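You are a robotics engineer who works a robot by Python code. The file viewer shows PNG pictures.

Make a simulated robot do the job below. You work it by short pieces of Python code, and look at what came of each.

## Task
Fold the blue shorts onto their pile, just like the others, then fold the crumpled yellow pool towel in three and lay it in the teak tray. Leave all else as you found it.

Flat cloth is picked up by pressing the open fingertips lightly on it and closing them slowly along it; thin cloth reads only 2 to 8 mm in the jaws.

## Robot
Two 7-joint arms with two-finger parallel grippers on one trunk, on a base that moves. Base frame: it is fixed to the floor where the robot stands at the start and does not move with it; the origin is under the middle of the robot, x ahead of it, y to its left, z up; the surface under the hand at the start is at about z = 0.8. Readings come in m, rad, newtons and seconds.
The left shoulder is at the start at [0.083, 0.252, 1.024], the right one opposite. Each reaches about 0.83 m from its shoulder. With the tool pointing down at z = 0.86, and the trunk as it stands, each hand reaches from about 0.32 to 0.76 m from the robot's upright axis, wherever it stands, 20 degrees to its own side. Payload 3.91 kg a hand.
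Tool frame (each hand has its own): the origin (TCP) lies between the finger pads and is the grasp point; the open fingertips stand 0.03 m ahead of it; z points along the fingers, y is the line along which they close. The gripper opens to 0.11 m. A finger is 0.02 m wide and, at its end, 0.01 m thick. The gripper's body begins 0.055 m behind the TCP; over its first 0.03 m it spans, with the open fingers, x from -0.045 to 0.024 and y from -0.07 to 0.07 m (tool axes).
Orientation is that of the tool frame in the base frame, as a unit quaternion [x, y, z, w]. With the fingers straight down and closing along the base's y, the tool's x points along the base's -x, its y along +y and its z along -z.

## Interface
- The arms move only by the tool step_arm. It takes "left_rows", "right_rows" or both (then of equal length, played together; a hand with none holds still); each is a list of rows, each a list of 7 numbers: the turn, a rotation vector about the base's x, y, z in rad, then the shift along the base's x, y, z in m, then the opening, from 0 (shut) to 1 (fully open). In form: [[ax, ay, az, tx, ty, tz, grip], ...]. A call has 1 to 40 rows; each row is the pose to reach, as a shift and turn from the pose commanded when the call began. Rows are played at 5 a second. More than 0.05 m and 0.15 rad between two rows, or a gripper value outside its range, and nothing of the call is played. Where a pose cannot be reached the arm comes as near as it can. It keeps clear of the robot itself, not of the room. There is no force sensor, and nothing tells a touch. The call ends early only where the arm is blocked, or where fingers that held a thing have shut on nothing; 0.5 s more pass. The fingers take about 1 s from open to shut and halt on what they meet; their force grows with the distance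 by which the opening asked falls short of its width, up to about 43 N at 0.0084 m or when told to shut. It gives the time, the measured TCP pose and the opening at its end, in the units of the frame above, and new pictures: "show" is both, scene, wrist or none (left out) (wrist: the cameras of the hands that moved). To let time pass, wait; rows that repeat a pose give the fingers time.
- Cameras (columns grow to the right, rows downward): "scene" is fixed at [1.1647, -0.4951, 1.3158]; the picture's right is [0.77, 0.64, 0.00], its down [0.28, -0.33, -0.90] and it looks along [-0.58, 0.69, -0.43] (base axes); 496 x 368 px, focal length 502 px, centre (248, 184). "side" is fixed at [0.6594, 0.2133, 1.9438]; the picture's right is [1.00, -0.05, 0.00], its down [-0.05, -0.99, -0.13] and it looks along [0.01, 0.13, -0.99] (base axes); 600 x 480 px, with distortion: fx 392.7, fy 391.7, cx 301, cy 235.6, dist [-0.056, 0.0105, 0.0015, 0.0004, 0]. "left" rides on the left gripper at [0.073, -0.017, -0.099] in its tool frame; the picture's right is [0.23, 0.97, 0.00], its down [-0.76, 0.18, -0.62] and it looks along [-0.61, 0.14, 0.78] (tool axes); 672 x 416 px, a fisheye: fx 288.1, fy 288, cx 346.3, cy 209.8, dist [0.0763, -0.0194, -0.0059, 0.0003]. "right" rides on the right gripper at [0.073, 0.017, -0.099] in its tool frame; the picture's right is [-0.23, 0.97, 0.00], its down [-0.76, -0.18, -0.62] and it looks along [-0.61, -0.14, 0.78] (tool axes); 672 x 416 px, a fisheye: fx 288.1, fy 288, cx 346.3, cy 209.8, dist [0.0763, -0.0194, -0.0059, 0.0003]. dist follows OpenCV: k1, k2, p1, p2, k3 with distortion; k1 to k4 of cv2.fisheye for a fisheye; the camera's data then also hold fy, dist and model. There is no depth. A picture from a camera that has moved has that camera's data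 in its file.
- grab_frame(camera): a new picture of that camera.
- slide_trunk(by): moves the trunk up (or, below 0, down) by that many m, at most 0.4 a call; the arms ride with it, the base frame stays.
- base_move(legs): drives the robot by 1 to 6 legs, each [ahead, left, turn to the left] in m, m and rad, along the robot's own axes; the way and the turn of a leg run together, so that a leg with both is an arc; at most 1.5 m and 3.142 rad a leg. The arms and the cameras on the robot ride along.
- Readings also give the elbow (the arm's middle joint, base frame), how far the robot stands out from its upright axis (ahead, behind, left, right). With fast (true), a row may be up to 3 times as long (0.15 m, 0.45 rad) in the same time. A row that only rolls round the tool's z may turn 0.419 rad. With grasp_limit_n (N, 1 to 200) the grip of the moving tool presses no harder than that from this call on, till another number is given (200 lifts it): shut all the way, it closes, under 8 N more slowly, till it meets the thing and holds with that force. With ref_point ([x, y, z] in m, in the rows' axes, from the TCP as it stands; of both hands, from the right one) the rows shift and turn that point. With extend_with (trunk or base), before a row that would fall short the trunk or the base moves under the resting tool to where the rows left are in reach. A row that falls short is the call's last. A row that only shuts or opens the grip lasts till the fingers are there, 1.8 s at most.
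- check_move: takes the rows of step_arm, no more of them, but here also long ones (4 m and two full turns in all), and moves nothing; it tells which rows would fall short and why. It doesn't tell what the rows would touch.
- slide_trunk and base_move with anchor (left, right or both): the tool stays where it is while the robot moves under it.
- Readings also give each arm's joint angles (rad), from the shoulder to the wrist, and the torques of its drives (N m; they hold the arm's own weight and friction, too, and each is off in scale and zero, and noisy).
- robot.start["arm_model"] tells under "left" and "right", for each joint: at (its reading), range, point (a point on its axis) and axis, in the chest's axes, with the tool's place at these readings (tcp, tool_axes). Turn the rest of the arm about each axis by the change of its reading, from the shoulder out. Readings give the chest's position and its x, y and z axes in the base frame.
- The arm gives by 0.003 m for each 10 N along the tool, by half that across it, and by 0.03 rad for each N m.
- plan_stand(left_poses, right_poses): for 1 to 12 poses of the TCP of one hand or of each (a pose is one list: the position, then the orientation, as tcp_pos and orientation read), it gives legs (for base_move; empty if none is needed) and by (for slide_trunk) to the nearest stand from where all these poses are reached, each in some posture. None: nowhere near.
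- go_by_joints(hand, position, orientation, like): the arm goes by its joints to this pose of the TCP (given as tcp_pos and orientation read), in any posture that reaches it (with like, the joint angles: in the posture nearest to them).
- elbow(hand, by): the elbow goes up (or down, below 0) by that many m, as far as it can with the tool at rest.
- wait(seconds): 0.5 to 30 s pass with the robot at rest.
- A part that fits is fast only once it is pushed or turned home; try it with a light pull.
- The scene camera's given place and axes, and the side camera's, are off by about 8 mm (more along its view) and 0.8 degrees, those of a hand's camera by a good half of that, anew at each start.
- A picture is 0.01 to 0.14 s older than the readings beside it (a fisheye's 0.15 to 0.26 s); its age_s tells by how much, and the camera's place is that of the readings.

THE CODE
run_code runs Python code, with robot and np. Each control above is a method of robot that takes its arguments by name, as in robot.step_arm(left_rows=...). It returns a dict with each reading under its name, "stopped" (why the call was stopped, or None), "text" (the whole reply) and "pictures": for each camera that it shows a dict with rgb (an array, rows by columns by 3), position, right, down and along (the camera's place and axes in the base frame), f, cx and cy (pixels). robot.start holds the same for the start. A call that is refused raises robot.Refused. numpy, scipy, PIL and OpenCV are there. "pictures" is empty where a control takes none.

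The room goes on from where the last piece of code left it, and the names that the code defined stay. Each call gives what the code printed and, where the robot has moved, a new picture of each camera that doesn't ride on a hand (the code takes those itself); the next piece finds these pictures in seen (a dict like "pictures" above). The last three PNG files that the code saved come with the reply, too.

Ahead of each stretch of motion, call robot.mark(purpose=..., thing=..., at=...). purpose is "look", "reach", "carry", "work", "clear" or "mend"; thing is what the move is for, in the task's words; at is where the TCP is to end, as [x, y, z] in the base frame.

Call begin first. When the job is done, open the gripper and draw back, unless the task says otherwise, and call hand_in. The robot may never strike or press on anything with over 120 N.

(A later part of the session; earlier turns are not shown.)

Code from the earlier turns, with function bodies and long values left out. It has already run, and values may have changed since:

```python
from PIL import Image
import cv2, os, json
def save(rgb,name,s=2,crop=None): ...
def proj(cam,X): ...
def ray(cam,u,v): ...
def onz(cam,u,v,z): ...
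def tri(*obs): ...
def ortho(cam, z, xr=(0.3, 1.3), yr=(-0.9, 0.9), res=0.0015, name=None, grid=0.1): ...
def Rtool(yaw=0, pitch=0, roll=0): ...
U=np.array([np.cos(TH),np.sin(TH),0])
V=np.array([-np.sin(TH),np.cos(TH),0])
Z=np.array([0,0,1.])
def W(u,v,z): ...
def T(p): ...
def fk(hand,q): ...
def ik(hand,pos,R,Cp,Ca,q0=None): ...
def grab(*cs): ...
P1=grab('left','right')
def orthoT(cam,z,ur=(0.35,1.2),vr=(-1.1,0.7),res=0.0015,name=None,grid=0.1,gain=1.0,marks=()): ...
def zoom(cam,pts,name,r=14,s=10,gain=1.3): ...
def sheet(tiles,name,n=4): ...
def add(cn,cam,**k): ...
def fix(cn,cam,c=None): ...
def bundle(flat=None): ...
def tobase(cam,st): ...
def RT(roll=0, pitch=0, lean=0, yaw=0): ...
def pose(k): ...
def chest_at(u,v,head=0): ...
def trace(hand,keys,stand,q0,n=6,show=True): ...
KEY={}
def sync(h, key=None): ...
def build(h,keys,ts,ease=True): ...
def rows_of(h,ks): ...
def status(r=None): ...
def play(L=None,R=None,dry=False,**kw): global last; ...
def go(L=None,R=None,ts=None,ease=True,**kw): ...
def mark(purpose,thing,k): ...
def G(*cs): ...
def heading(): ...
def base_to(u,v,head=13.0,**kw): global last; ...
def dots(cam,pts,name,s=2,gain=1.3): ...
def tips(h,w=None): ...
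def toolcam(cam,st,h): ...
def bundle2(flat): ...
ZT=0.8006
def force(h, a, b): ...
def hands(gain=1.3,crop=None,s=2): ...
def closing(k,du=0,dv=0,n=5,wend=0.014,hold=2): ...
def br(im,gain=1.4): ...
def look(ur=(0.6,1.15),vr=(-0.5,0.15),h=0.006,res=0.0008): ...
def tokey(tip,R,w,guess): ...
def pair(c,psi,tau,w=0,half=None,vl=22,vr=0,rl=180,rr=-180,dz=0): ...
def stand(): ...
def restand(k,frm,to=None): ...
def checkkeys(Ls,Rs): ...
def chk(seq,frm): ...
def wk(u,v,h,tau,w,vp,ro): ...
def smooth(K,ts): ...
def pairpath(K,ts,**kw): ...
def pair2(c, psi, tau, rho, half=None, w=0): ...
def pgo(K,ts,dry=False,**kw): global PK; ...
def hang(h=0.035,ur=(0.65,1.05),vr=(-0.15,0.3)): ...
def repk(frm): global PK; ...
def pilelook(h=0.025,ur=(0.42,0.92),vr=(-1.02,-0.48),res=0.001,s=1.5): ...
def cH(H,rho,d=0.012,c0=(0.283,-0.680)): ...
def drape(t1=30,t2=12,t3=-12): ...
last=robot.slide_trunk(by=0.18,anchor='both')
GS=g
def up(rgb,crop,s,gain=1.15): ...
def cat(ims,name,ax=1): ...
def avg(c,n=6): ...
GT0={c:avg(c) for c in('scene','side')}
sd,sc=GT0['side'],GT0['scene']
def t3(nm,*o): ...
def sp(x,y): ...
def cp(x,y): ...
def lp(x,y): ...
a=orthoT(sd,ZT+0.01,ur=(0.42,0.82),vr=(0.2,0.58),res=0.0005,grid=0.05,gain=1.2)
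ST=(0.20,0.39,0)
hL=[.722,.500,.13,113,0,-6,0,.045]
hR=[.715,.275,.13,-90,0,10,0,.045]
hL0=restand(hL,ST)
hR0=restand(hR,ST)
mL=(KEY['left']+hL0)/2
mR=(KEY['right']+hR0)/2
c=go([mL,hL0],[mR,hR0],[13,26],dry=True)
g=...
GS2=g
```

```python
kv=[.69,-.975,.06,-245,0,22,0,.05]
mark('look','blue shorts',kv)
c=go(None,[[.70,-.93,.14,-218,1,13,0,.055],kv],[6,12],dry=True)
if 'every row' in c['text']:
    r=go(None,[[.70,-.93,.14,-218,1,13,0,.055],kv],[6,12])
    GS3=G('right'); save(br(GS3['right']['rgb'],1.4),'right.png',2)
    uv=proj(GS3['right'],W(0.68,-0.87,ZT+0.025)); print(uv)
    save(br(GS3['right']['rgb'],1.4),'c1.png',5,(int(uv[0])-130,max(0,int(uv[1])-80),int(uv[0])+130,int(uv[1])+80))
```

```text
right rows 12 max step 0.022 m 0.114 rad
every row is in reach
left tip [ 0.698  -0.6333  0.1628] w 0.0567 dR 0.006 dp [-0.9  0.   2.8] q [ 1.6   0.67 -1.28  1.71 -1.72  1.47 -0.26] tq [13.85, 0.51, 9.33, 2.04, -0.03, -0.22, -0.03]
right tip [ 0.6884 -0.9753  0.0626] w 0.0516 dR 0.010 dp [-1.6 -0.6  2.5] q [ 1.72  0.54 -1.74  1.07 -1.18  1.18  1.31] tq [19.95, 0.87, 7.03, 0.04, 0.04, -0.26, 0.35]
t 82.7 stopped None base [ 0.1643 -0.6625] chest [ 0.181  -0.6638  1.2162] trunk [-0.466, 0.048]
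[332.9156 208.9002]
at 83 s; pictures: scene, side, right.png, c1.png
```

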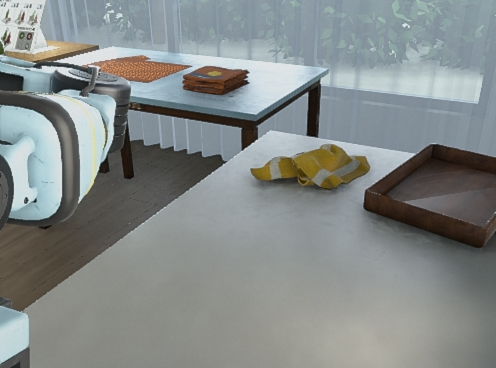

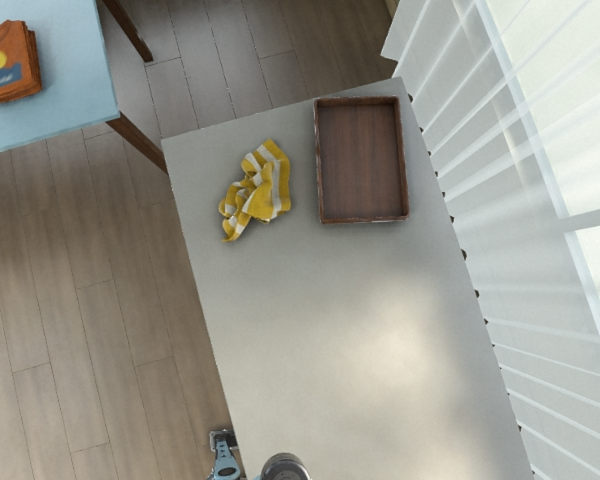

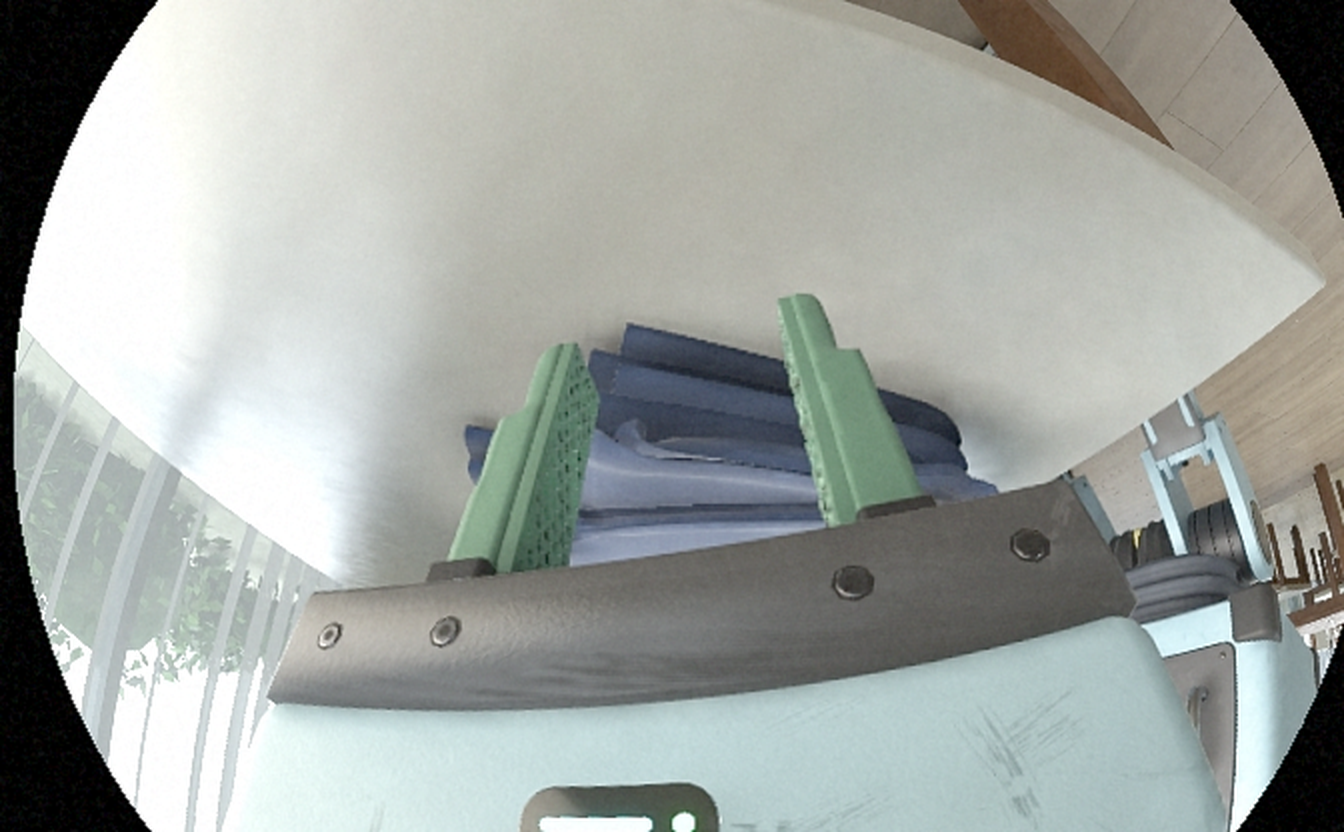

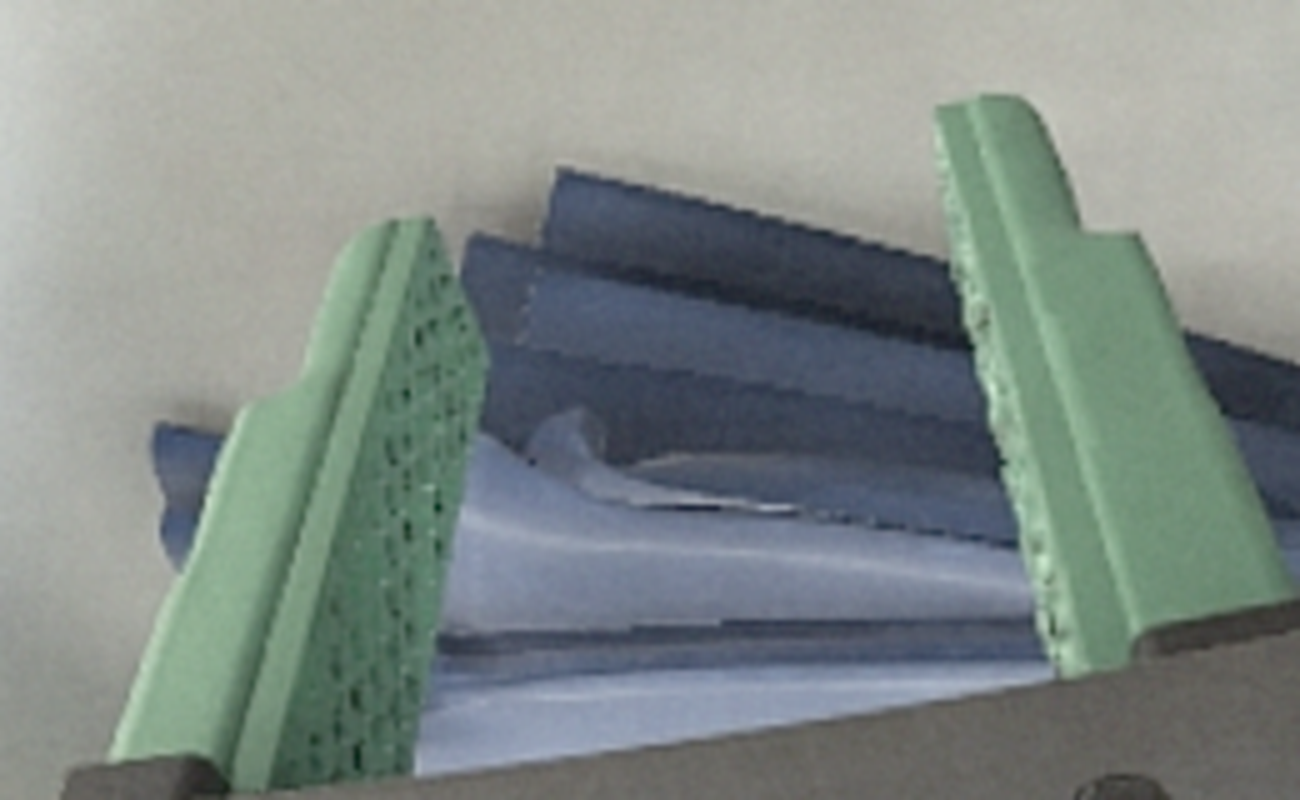

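```python
GS3={'right':avg('right')}
im=up(GS3['right']['rgb'],(225,140,505,290),5,1.5)[::-1,::-1]; Image.fromarray(im).save('c1.png')
cam=GS3['right']; print(T(cam['position']))
def onv(cam,u,v,vv):
    d=T(ray(cam,u,v)); p=T(cam['position']); return p+d*(vv-p[1])/d[1]-[0,0,ZT]
for nm,xy in dict(tip=(580,408),bend=(575,490),outer=(530,445),top=(478,432),pile1=(558,168),pile2=(470,233),mid=(800,510)).items():
    print(nm,onv(cam,202+xy[0]/5,128+xy[1]/5,-0.885))
# profile view: picture mapped onto the plane v=-0.885
us=np.arange(0.47,0.80,0.0003); hs=np.arange(0.09,-0.015,-0.0003); Uu,Hh=np.meshgrid(us,hs)
uv=proj(cam,Uu[...,None]*U-0.885*V+(Hh+ZT)[...,None]*Z).astype(np.float32)
Image.fromarray(br(cv2.remap(cam['rgb'],uv[...,0],uv[...,1],cv2.INTER_CUBIC),1.6)).save('c2.png')
```

```text
[ 0.7036 -1.0966  0.9556]
tip [ 0.694  -0.885   0.0367]
bend [ 0.693  -0.885   0.0519]
outer [ 0.7013 -0.885   0.0451]
top [ 0.7102 -0.885   0.0443]
pile1 [ 0.7046 -0.885  -0.0129]
pile2 [ 0.718  -0.885   0.0051]
mid [ 0.6553 -0.885   0.0491]
at 83 s; pictures: c1.png, c2.png
```

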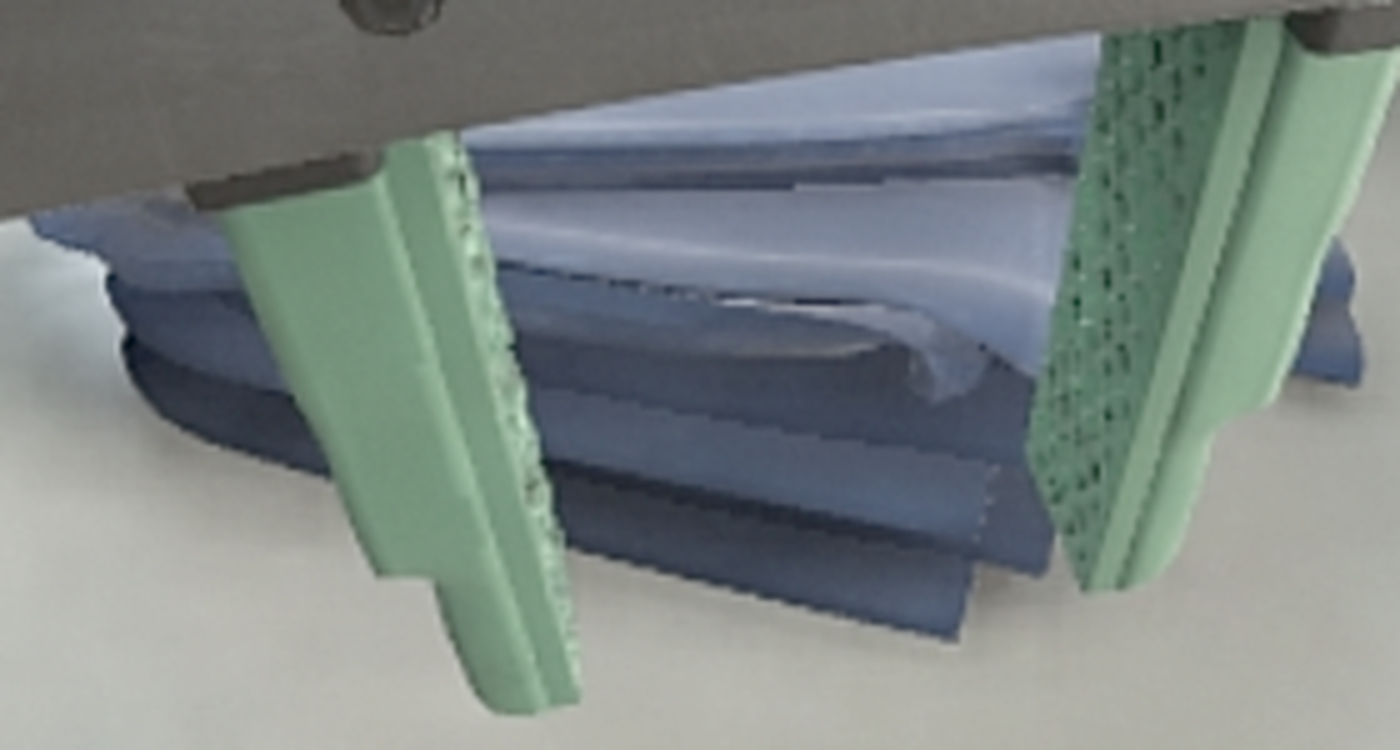

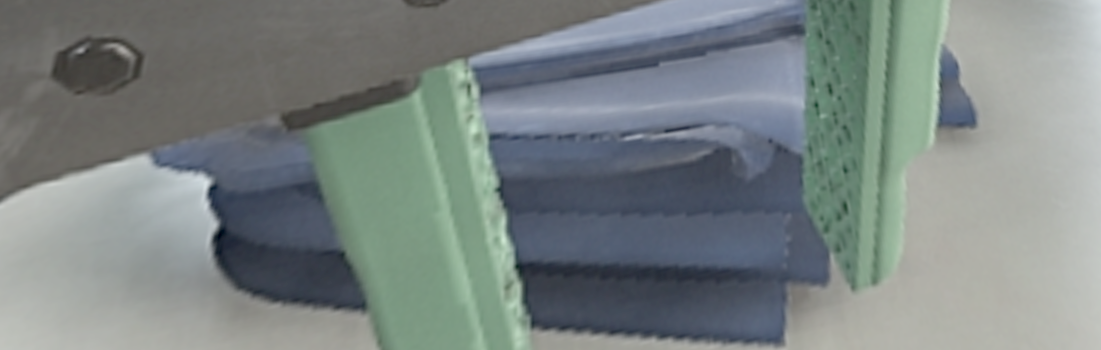

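```python
kt=[.7555,-.685,.020,90,-3,0,0,.036]
kt0=[.750,-.678,.075,90,0,-2,0,.036]
mark('mend','blue shorts',kt)
Rm=[[.68,-.965,.13,-200,1,17,0,.05],[.665,-.95,.14,-165,2,14,0,.047]]
c=go([kt0,kt],Rm,[7,12],dry=True)
if 'every row' in c['text']:
    r0=last; r=go([kt0,kt],Rm,[7,12]); print(force('left',r0,r))
    g=hands(gain=1.4,s=2)
```

```text
left rows 12 max step 0.019 m 0.042 rad
right rows 12 max step 0.014 m 0.151 rad
every row is in reach
right rows 12 max step 0.014 m 0.151 rad
left tip [ 0.754  -0.6835  0.0365] w 0.0375 dR 0.022 dp [-0.8  1.5 16.4] q [ 1.56  0.2  -1.44  0.92 -1.8   1.47 -0.64] tq [5.16, -1.78, 0.37, 0.93, -0.52, -1.87, 0.08]
right tip [ 0.6629 -0.9505  0.1423] w 0.0486 dR 0.006 dp [-2.  -0.5  2.3] q [ 1.85  0.62 -1.69  1.41 -1.38  1.28  0.25] tq [18.75, -0.21, 8.67, -0.58, 0.0, -0.25, 0.36]
t 86.2 stopped None base [ 0.1643 -0.6625] chest [ 0.1779 -0.6628  1.2175] trunk [-0.466, 0.048]
[-4.6  6.1 23.1]
at 86 s; pictures: scene, side, left.png, right.png
```

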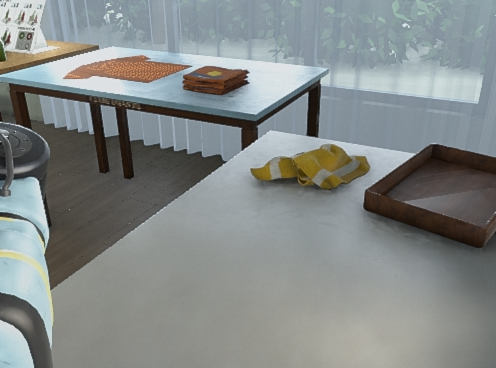

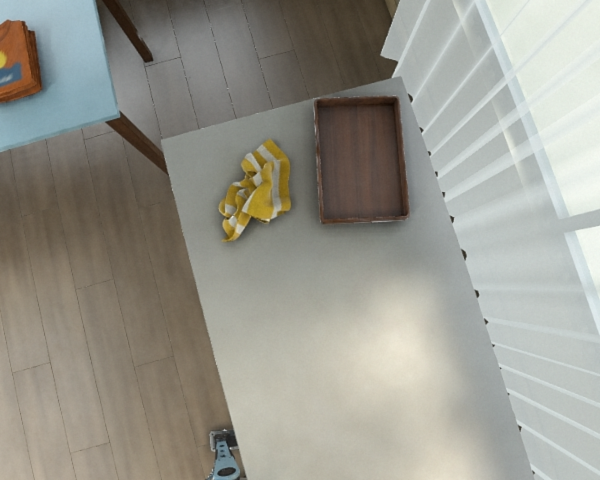

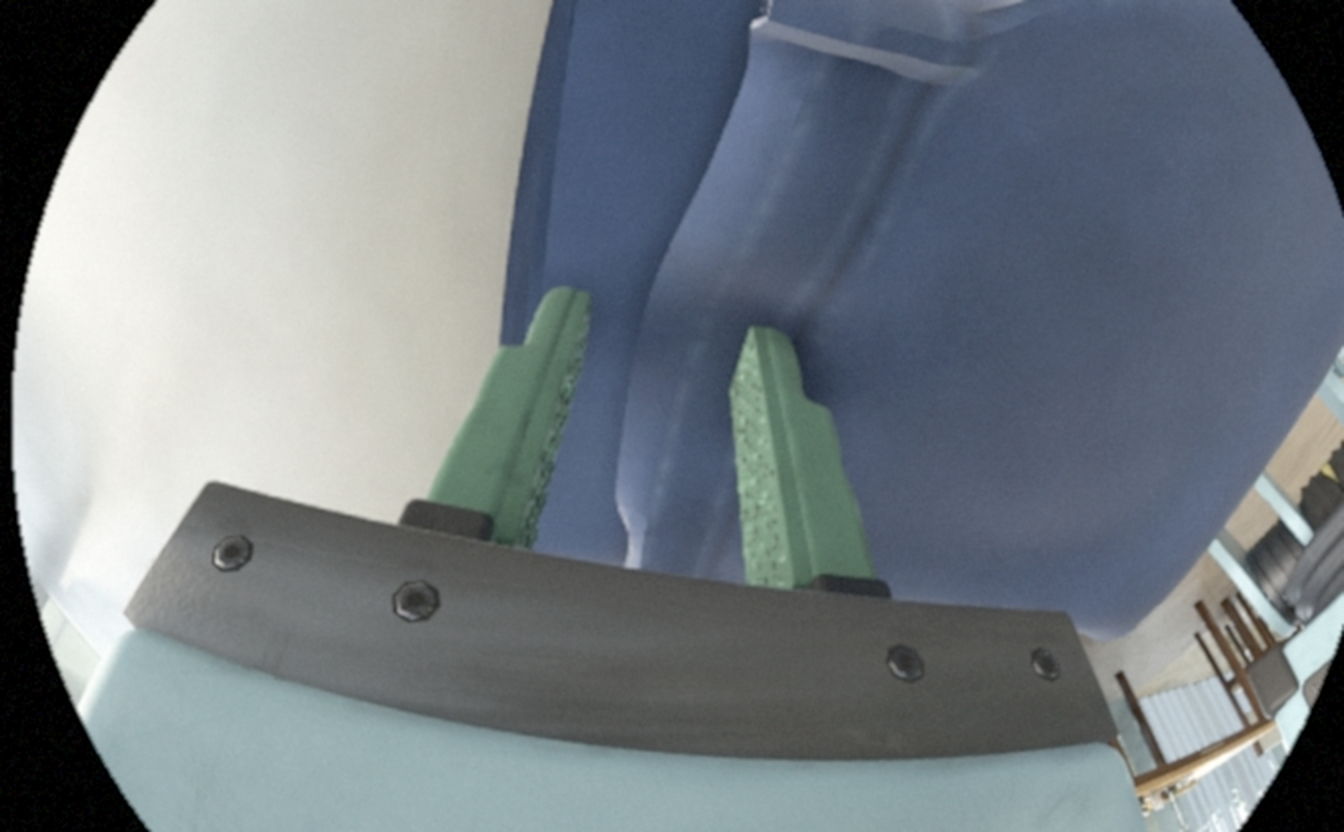

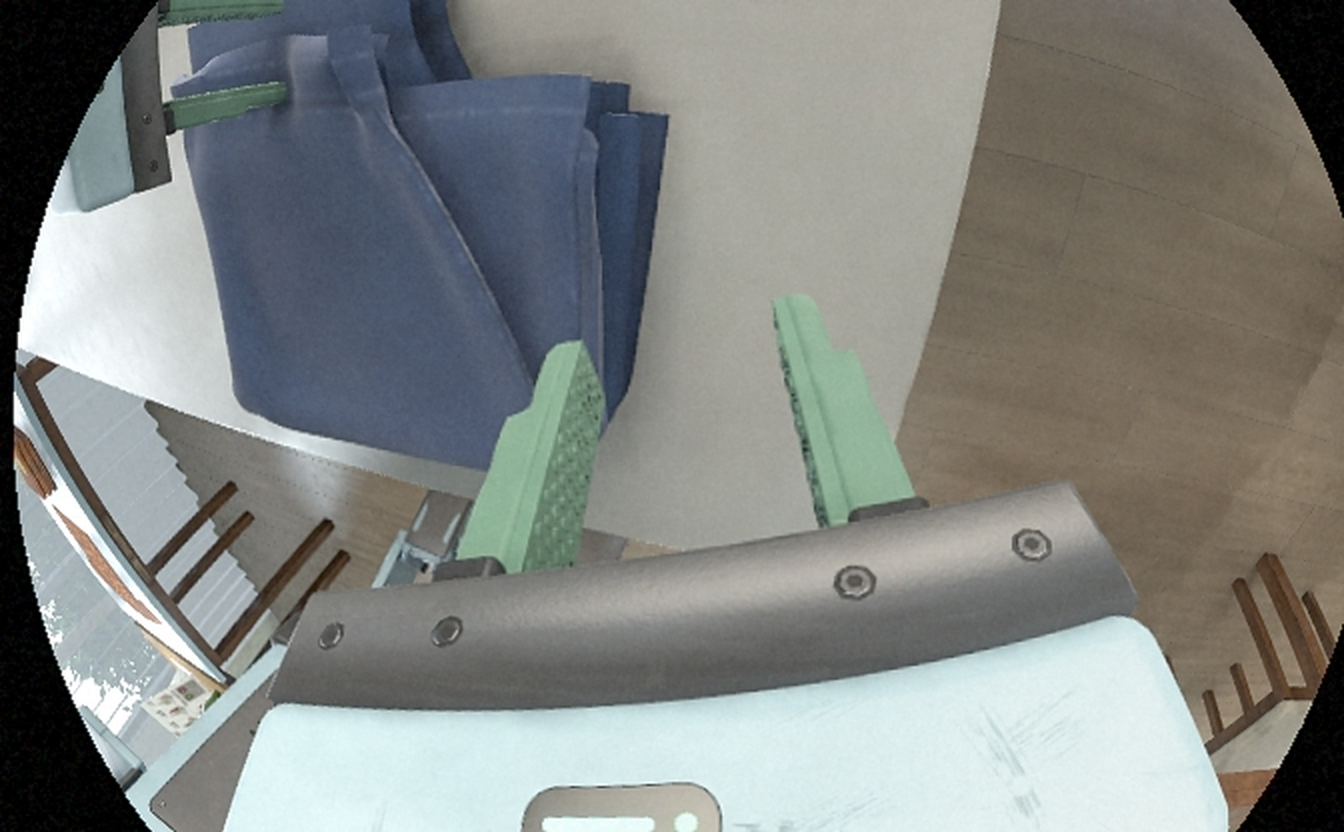

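```python
ws=[.036,.029,.022,.015,0,0]; 
Ls=np.array([[.7555-(.036-max(w,.01))/2,-.685,.0295,90,t,0,0,w] for w,t in zip(ws,[-6,-9,-10,-10,-10,-10])])
Rs=build('right',[[.655,-.94,.14,-132,2,12,0,.045]],[6])
c=play(Ls,Rs,dry=True)
if 'every row' in c['text']:
    r=play(Ls,None,grasp_limit_n=12); g=hands(gain=1.4,s=2)
```

```text
left rows 6 max step 0.010 m 0.052 rad
right rows 6 max step 0.003 m 0.125 rad
every row is in reach
left tip [ 0.7412 -0.6851  0.0371] w 0.0165 dR 0.003 dp [-1.3  0.   7.6] q [ 1.55  0.18 -1.42  0.85 -1.74  1.53 -0.68] tq [13.36, -1.35, 4.44, 1.74, -0.13, -0.63, -0.1]
right tip [ 0.6644 -0.9509  0.143 ] w 0.0486 dR 0.006 dp [-0.4 -1.   3. ] q [ 1.85  0.62 -1.69  1.41 -1.38  1.28  0.25] tq [18.13, -0.26, 8.56, -0.44, -0.03, -0.38, 0.38]
t 88.1 stopped None base [ 0.1642 -0.6625] chest [ 0.1791 -0.6633  1.2176] trunk [-0.466, 0.048]
at 88 s; pictures: scene, side, left.png, right.png
```

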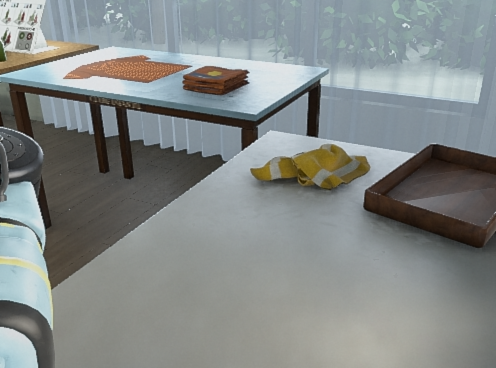

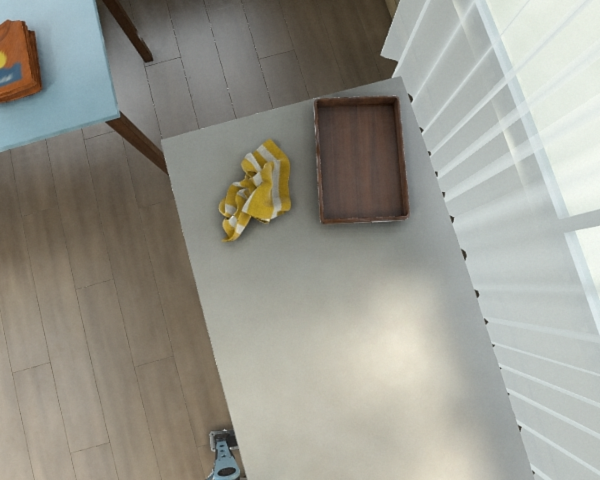

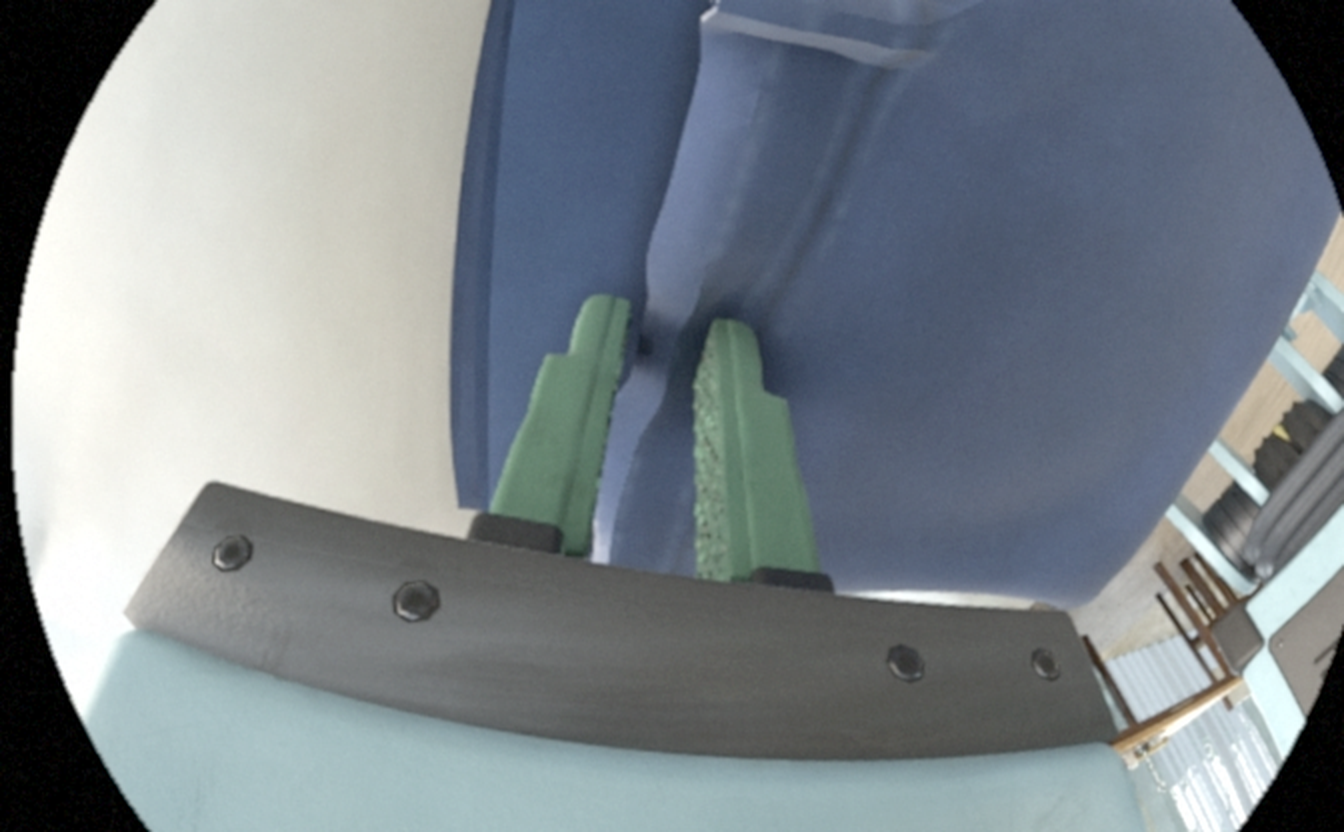

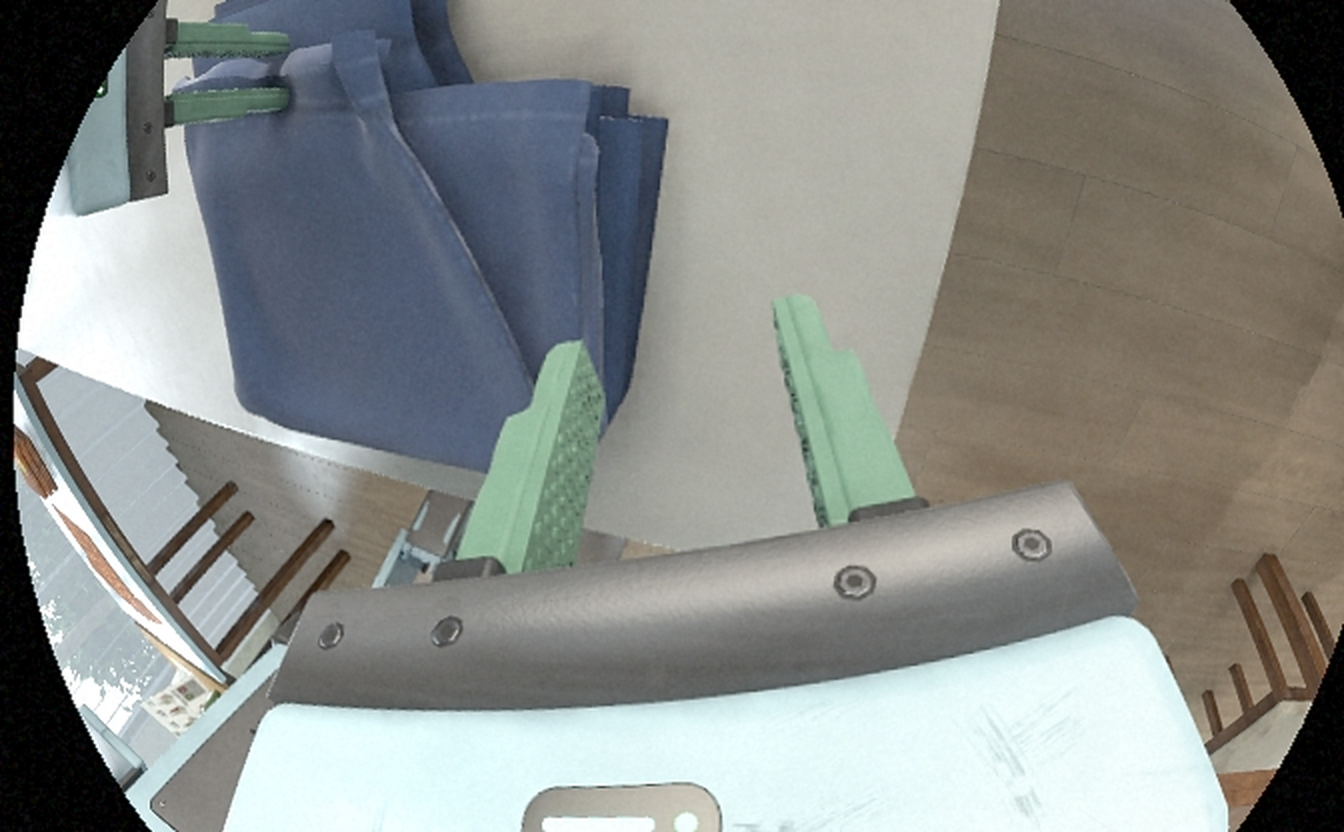

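```python
L=[[.744,-.685,.040,90,-8,0,0,0],[.755,-.685,.058,90,-5,0,0,0],[.768,-.685,.058,90,-2,0,0,0]]
mark('mend','blue shorts',L[-1])
c=go(L,None,[3,6,9],dry=True)
if 'every row' in c['text']:
    r=go(L,None,[3,6,9]); g=pilelook(h=0.04,s=2)
```

```text
left rows 9 max step 0.009 m 0.020 rad
every row is in reach
left tip [ 0.7665 -0.6845  0.0613] w 0.0039 dR 0.004 dp [-1.5  0.6  3.3] q [ 1.6   0.22 -1.44  0.96 -1.81  1.48 -0.61] tq [16.25, -1.02, 6.7, 2.2, -0.24, -0.22, 0.02]
right tip [ 0.6651 -0.9512  0.1428] w 0.0486 dR 0.006 dp [ 0.2 -1.2  2.8] q [ 1.85  0.62 -1.69  1.41 -1.38  1.28  0.25] tq [18.16, -0.01, 8.59, -0.48, -0.03, -0.37, 0.36]
t 90.4 stopped None base [ 0.1643 -0.6625] chest [ 0.1803 -0.6635  1.2177] trunk [-0.466, 0.048]
at 90 s; pictures: scene, side, o1.png, left.png, right.png
```

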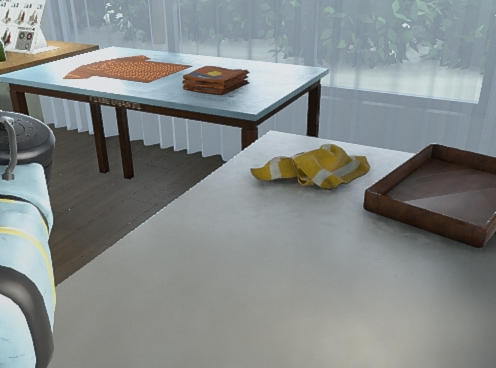

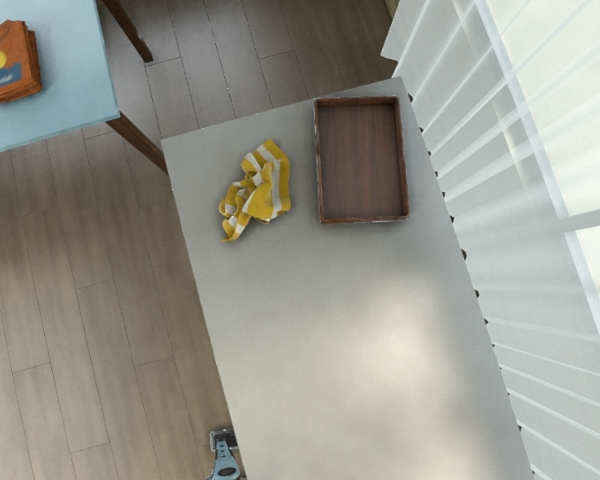

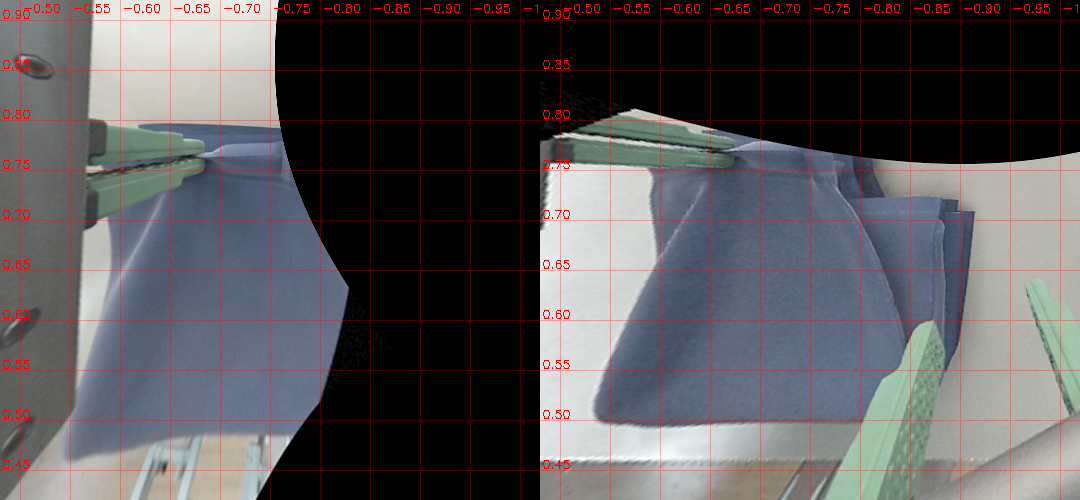

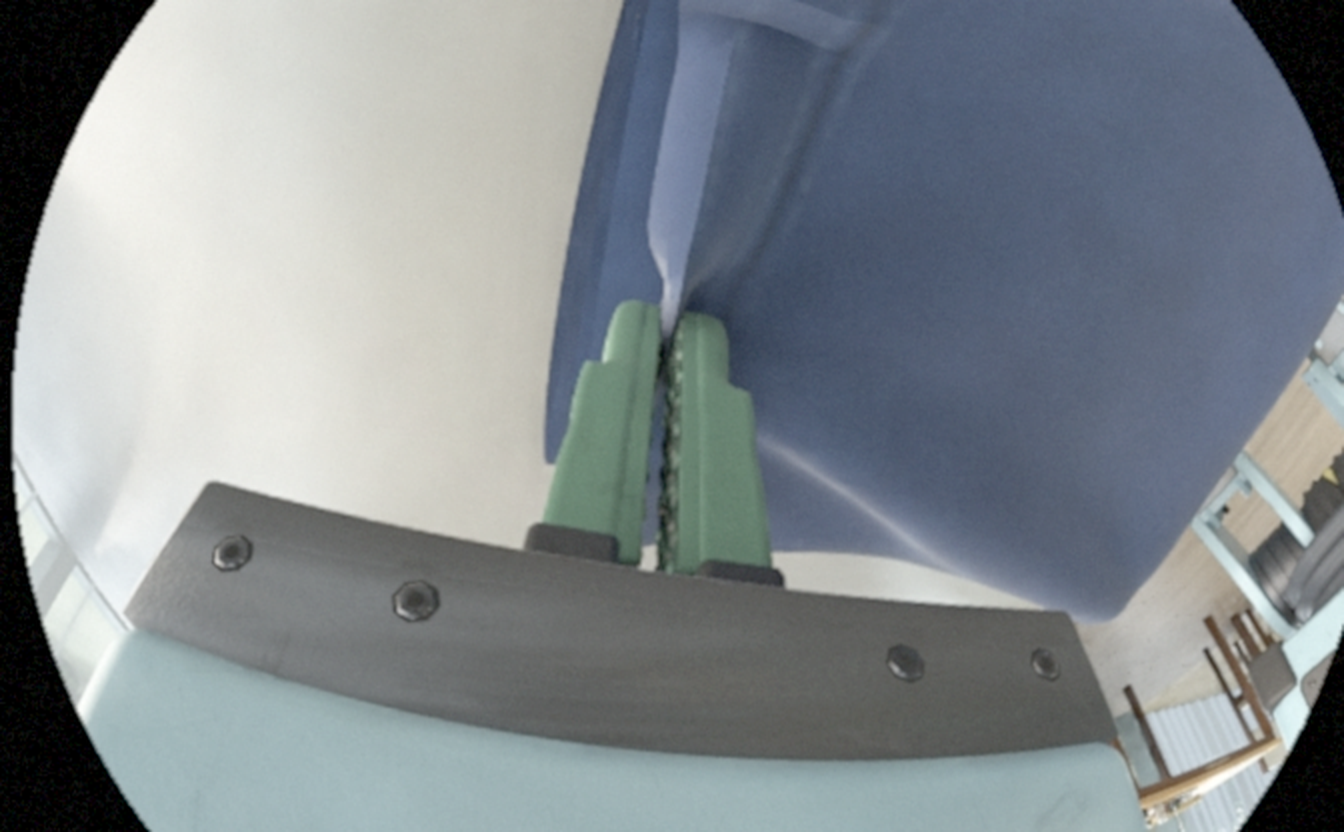

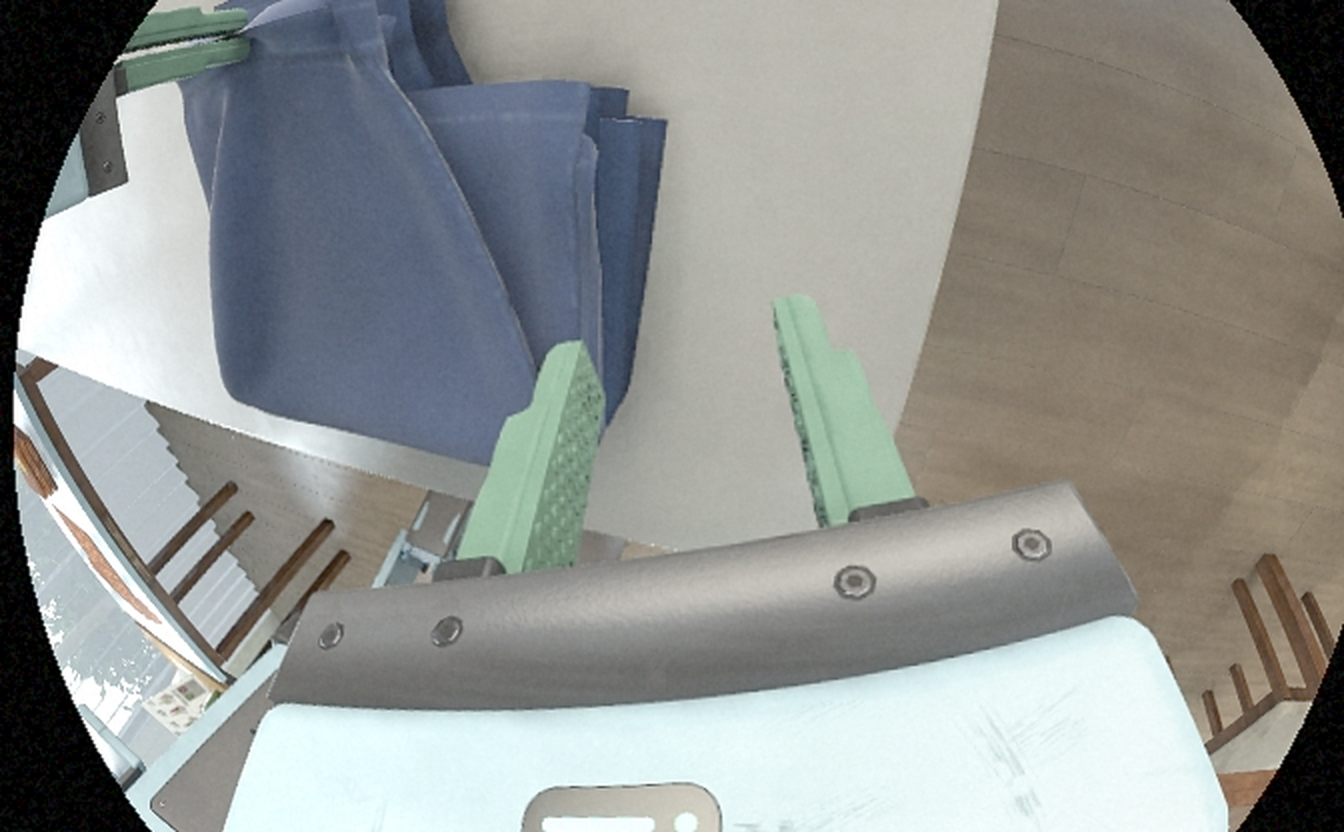

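```python
Ls=np.array([[.770,-.685,.050,90,0,0,0,0],[.772,-.685,.047,90,1,0,0,0],[.780,-.685,.047,90,3,0,0,.025],[.788,-.685,.050,90,5,0,0,.045],[.786,-.684,.065,91,5,-1,0,.045],[.77,-.68,.095,93,4,-2,0,.045],[.745,-.676,.122,96,2,-4,0,.045],[.715,-.673,.138,99,0,-5,0,.045],[.70,-.672,.14,100,-1,-6,0,.045]])
mark('clear','blue shorts',Ls[-1])
c=play(Ls,None,dry=True)
if 'every row' in c['text']:
    r=play(Ls,None); g=pilelook(h=0.04,s=2); GS4=g
```

```text
left rows 9 max step 0.036 m 0.073 rad
every row is in reach
left tip [ 0.6985 -0.6726  0.1427] w 0.0447 dR 0.003 dp [-1.6 -0.6  2.7] q [ 1.63  0.47 -1.35  1.53 -1.75  1.57 -0.14] tq [15.45, -0.54, 8.57, 1.77, 0.09, -0.01, 0.02]
right tip [ 0.665  -0.9513  0.1423] w 0.0486 dR 0.006 dp [ 0.2 -1.3  2.3] q [ 1.85  0.62 -1.69  1.41 -1.38  1.28  0.25] tq [18.75, 0.15, 8.5, -0.32, -0.06, -0.36, 0.37]
t 92.7 stopped None base [ 0.1643 -0.6625] chest [ 0.1804 -0.6637  1.2177] trunk [-0.466, 0.048]
at 93 s; pictures: scene, side, o1.png, left.png, right.png
```

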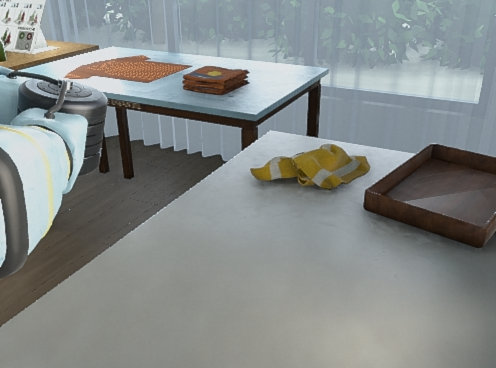

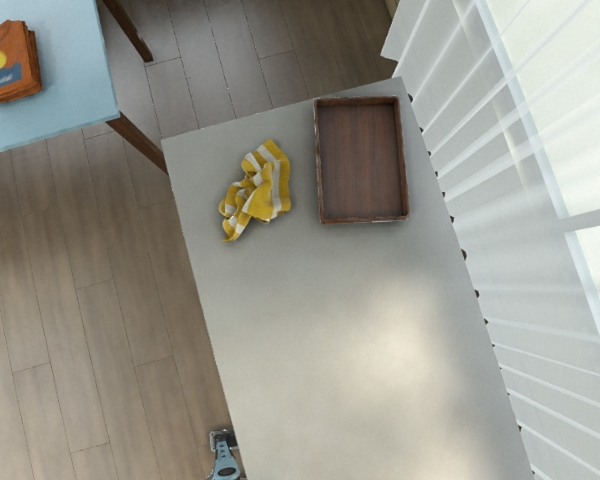

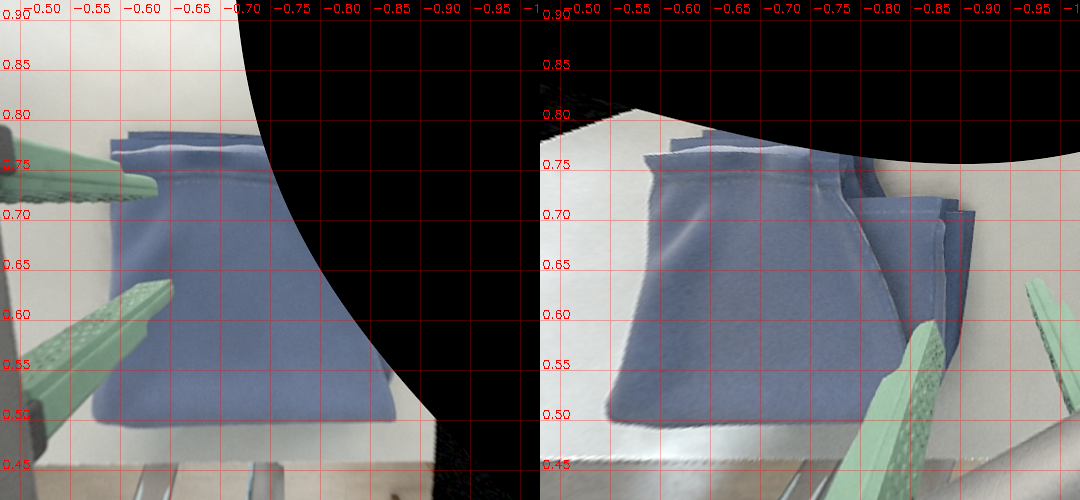

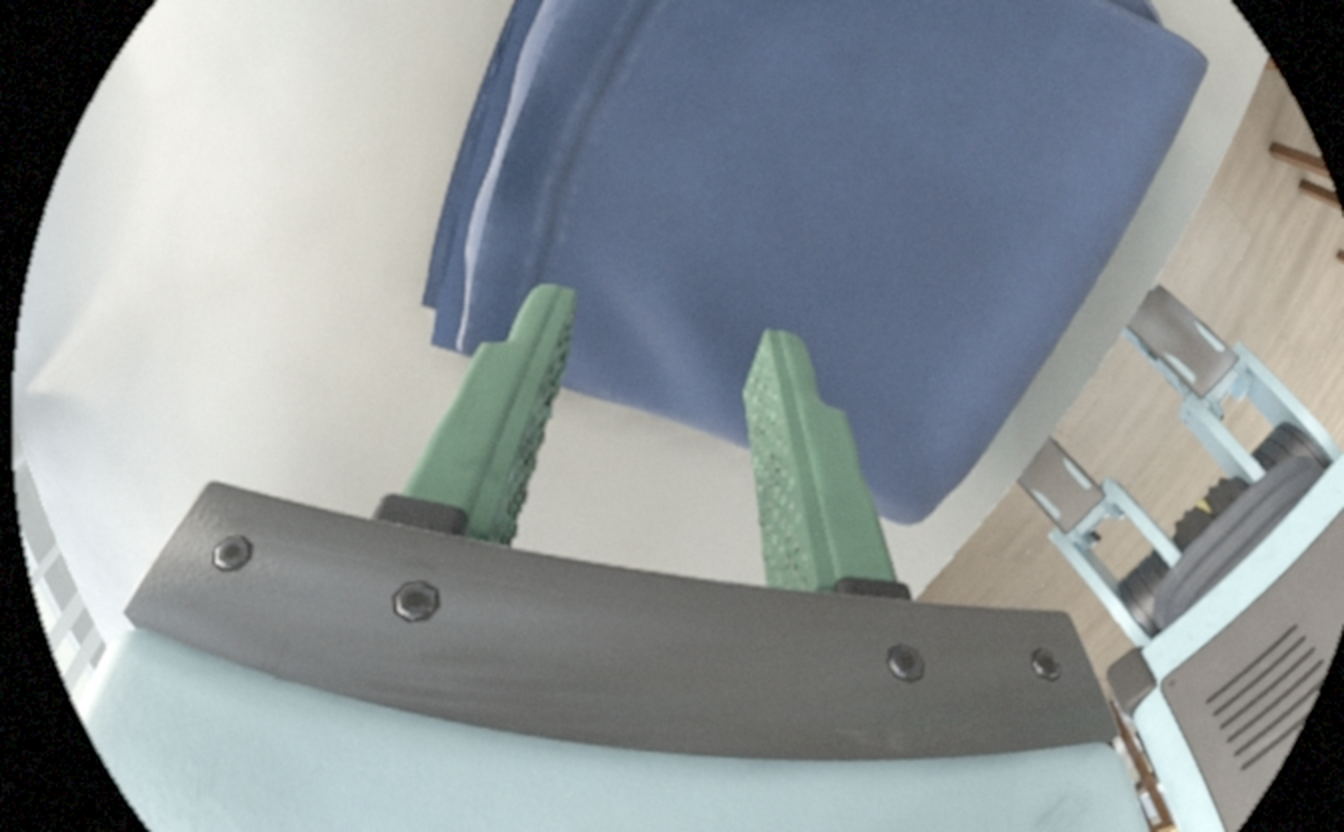

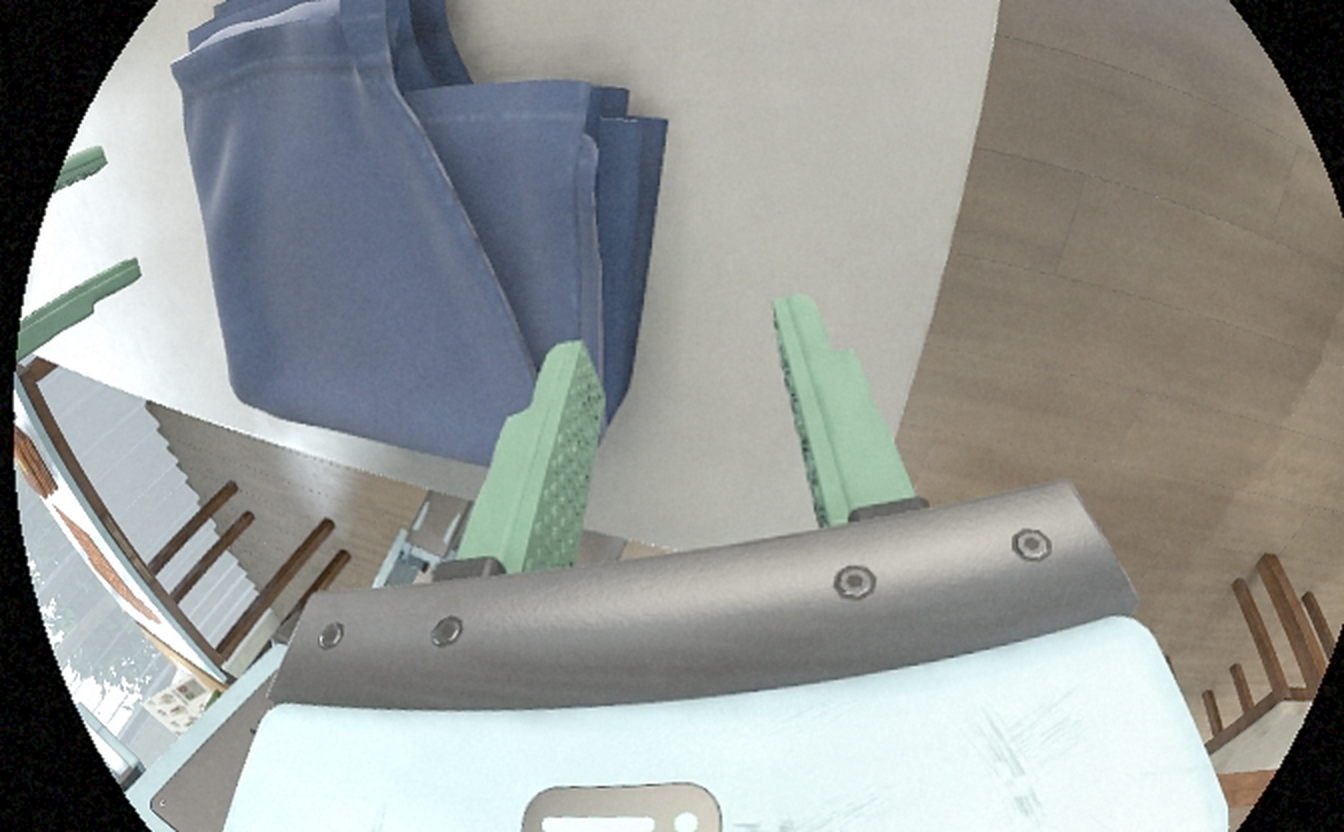

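```python
hR0[2]=0.14
mark('reach','yellow pool towel',hR)
c=go(None,[hR0],[10],dry=True)
if 'every row' in c['text']:
    r=go(None,[hR0],[10])
    r=base_to(0.20,0.385,head=13.0)
    sync('left',hL); sync('right',hR); status(); print(KEY)
    GT1=G('left','right'); 
    save(br(GT1['left']['rgb'],1.15),'left.png',2); save(br(GT1['right']['rgb'],1.15),'right.png',2)
```

```text
right rows 10 max step 0.009 m 0.143 rad
every row is in reach
left tip [ 0.6987 -0.6713  0.1423] w 0.0447 dR 0.003 dp [-1.3  0.6  2.3] q [ 1.64  0.48 -1.35  1.53 -1.75  1.57 -0.14] tq [15.07, -0.11, 9.39, 1.85, 0.06, -0.06, -0.03]
right tip [ 0.6387 -0.89    0.1424] w 0.0456 dR 0.006 dp [-1.7 -0.4  2.5] q [ 1.87  0.56 -1.7   1.59 -1.49  1.29 -0.56] tq [18.09, 0.7, 8.65, -0.08, -0.2, -0.43, 0.42]
t 95.8 stopped None base [ 0.1643 -0.6625] chest [ 0.1809 -0.6639  1.2163] trunk [-0.466, 0.048]
leg [-0.08242475623781077, 1.0471240118140261, 0.2252928041245941]
STOPPED time: 109.2
left_tcp_pos: [0.6072, 0.6111, 0.9723]
left_orientation: [0.887, -0.459, 0.036, 0.037]
left_grip_width: 0.0447
left_joint angles: [1.637, 0.473, -1.353, 1.532, -1.751, 1.569, -0.143]
left_joint torques: [15.02, 0.56, 8.99, 2.48, -0.03, -0.14, -0.05]
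left_elbow: [0.3692, 0.8311, 1.1399]
right_tcp_pos: [0.648, 0.3796, 0.9721]
right_orientation: [0.624, 0.777, 0.052, -0.069]
right_grip_width: 0.0456
right_joint angles: [1.868, 0.559, -1.695, 1.593, -1.494, 1.292, -0.553]
right_joint torques: [17.53, 0.12, 8.8, -0.18, -0.06, -0.34, 0.35]
right_elbow: [0.5331, 0.068, 1.201]
trunk travel left (down, up): [-0.465, 0.049]
robot x, y, heading: [0.1184, 0.3892, 0.214]
stands out: [0.59, 0.28, 0.45, 0.47]
chest position: [0.1365, 0.3938, 1.2162]
chest axes: [[0.9288, 0.2041, -0.3093], [-0.2146, 0.9767, 0.0], [0.3021, 0.0664, 0.951]]
stopped in leg 1: the robot was blocked (the scanner: something stands in the base's way); the commanded pose is now the measured one
left tip [0.7293 0.4558 0.1419] w 0.0447 dR 0.000 dp [0. 0. 0.] q [ 1.64  0.47 -1.35  1.53 -1.75  1.57 -0.14] tq [15.02, 0.56, 8.99, 2.48, -0.03, -0.14, -0.05]
right tip [0.7167 0.2293 0.1419] w 0.0456 dR 0.000 dp [0. 0. 0.] q [ 1.87  0.56 -1.7   1.59 -1.49  1.29 -0.55] tq [17.53, 0.12, 8.8, -0.18, -0.06, -0.34, 0.35]
t 109.2 stopped stopped in leg 1: the robot was blocked (the scanner: something stands in the base's way); the commanded pose is now the measured one base [0.2029 0.3526] chest [0.2216 0.353  1.2162] trunk [-0.465, 0.049]
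{'left': array([  0.7293,   0.4558,   0.1419, 112.2998,   0.3993,  -5.9045,
         0.    ,   0.045 ]), 'right': array([  0.7167,   0.2293,   0.1419, -90.5165,  -0.2149,   9.908 ,
         0.    ,   0.045 ])}
at 109 s; pictures: scene, side, left.png, right.png
```

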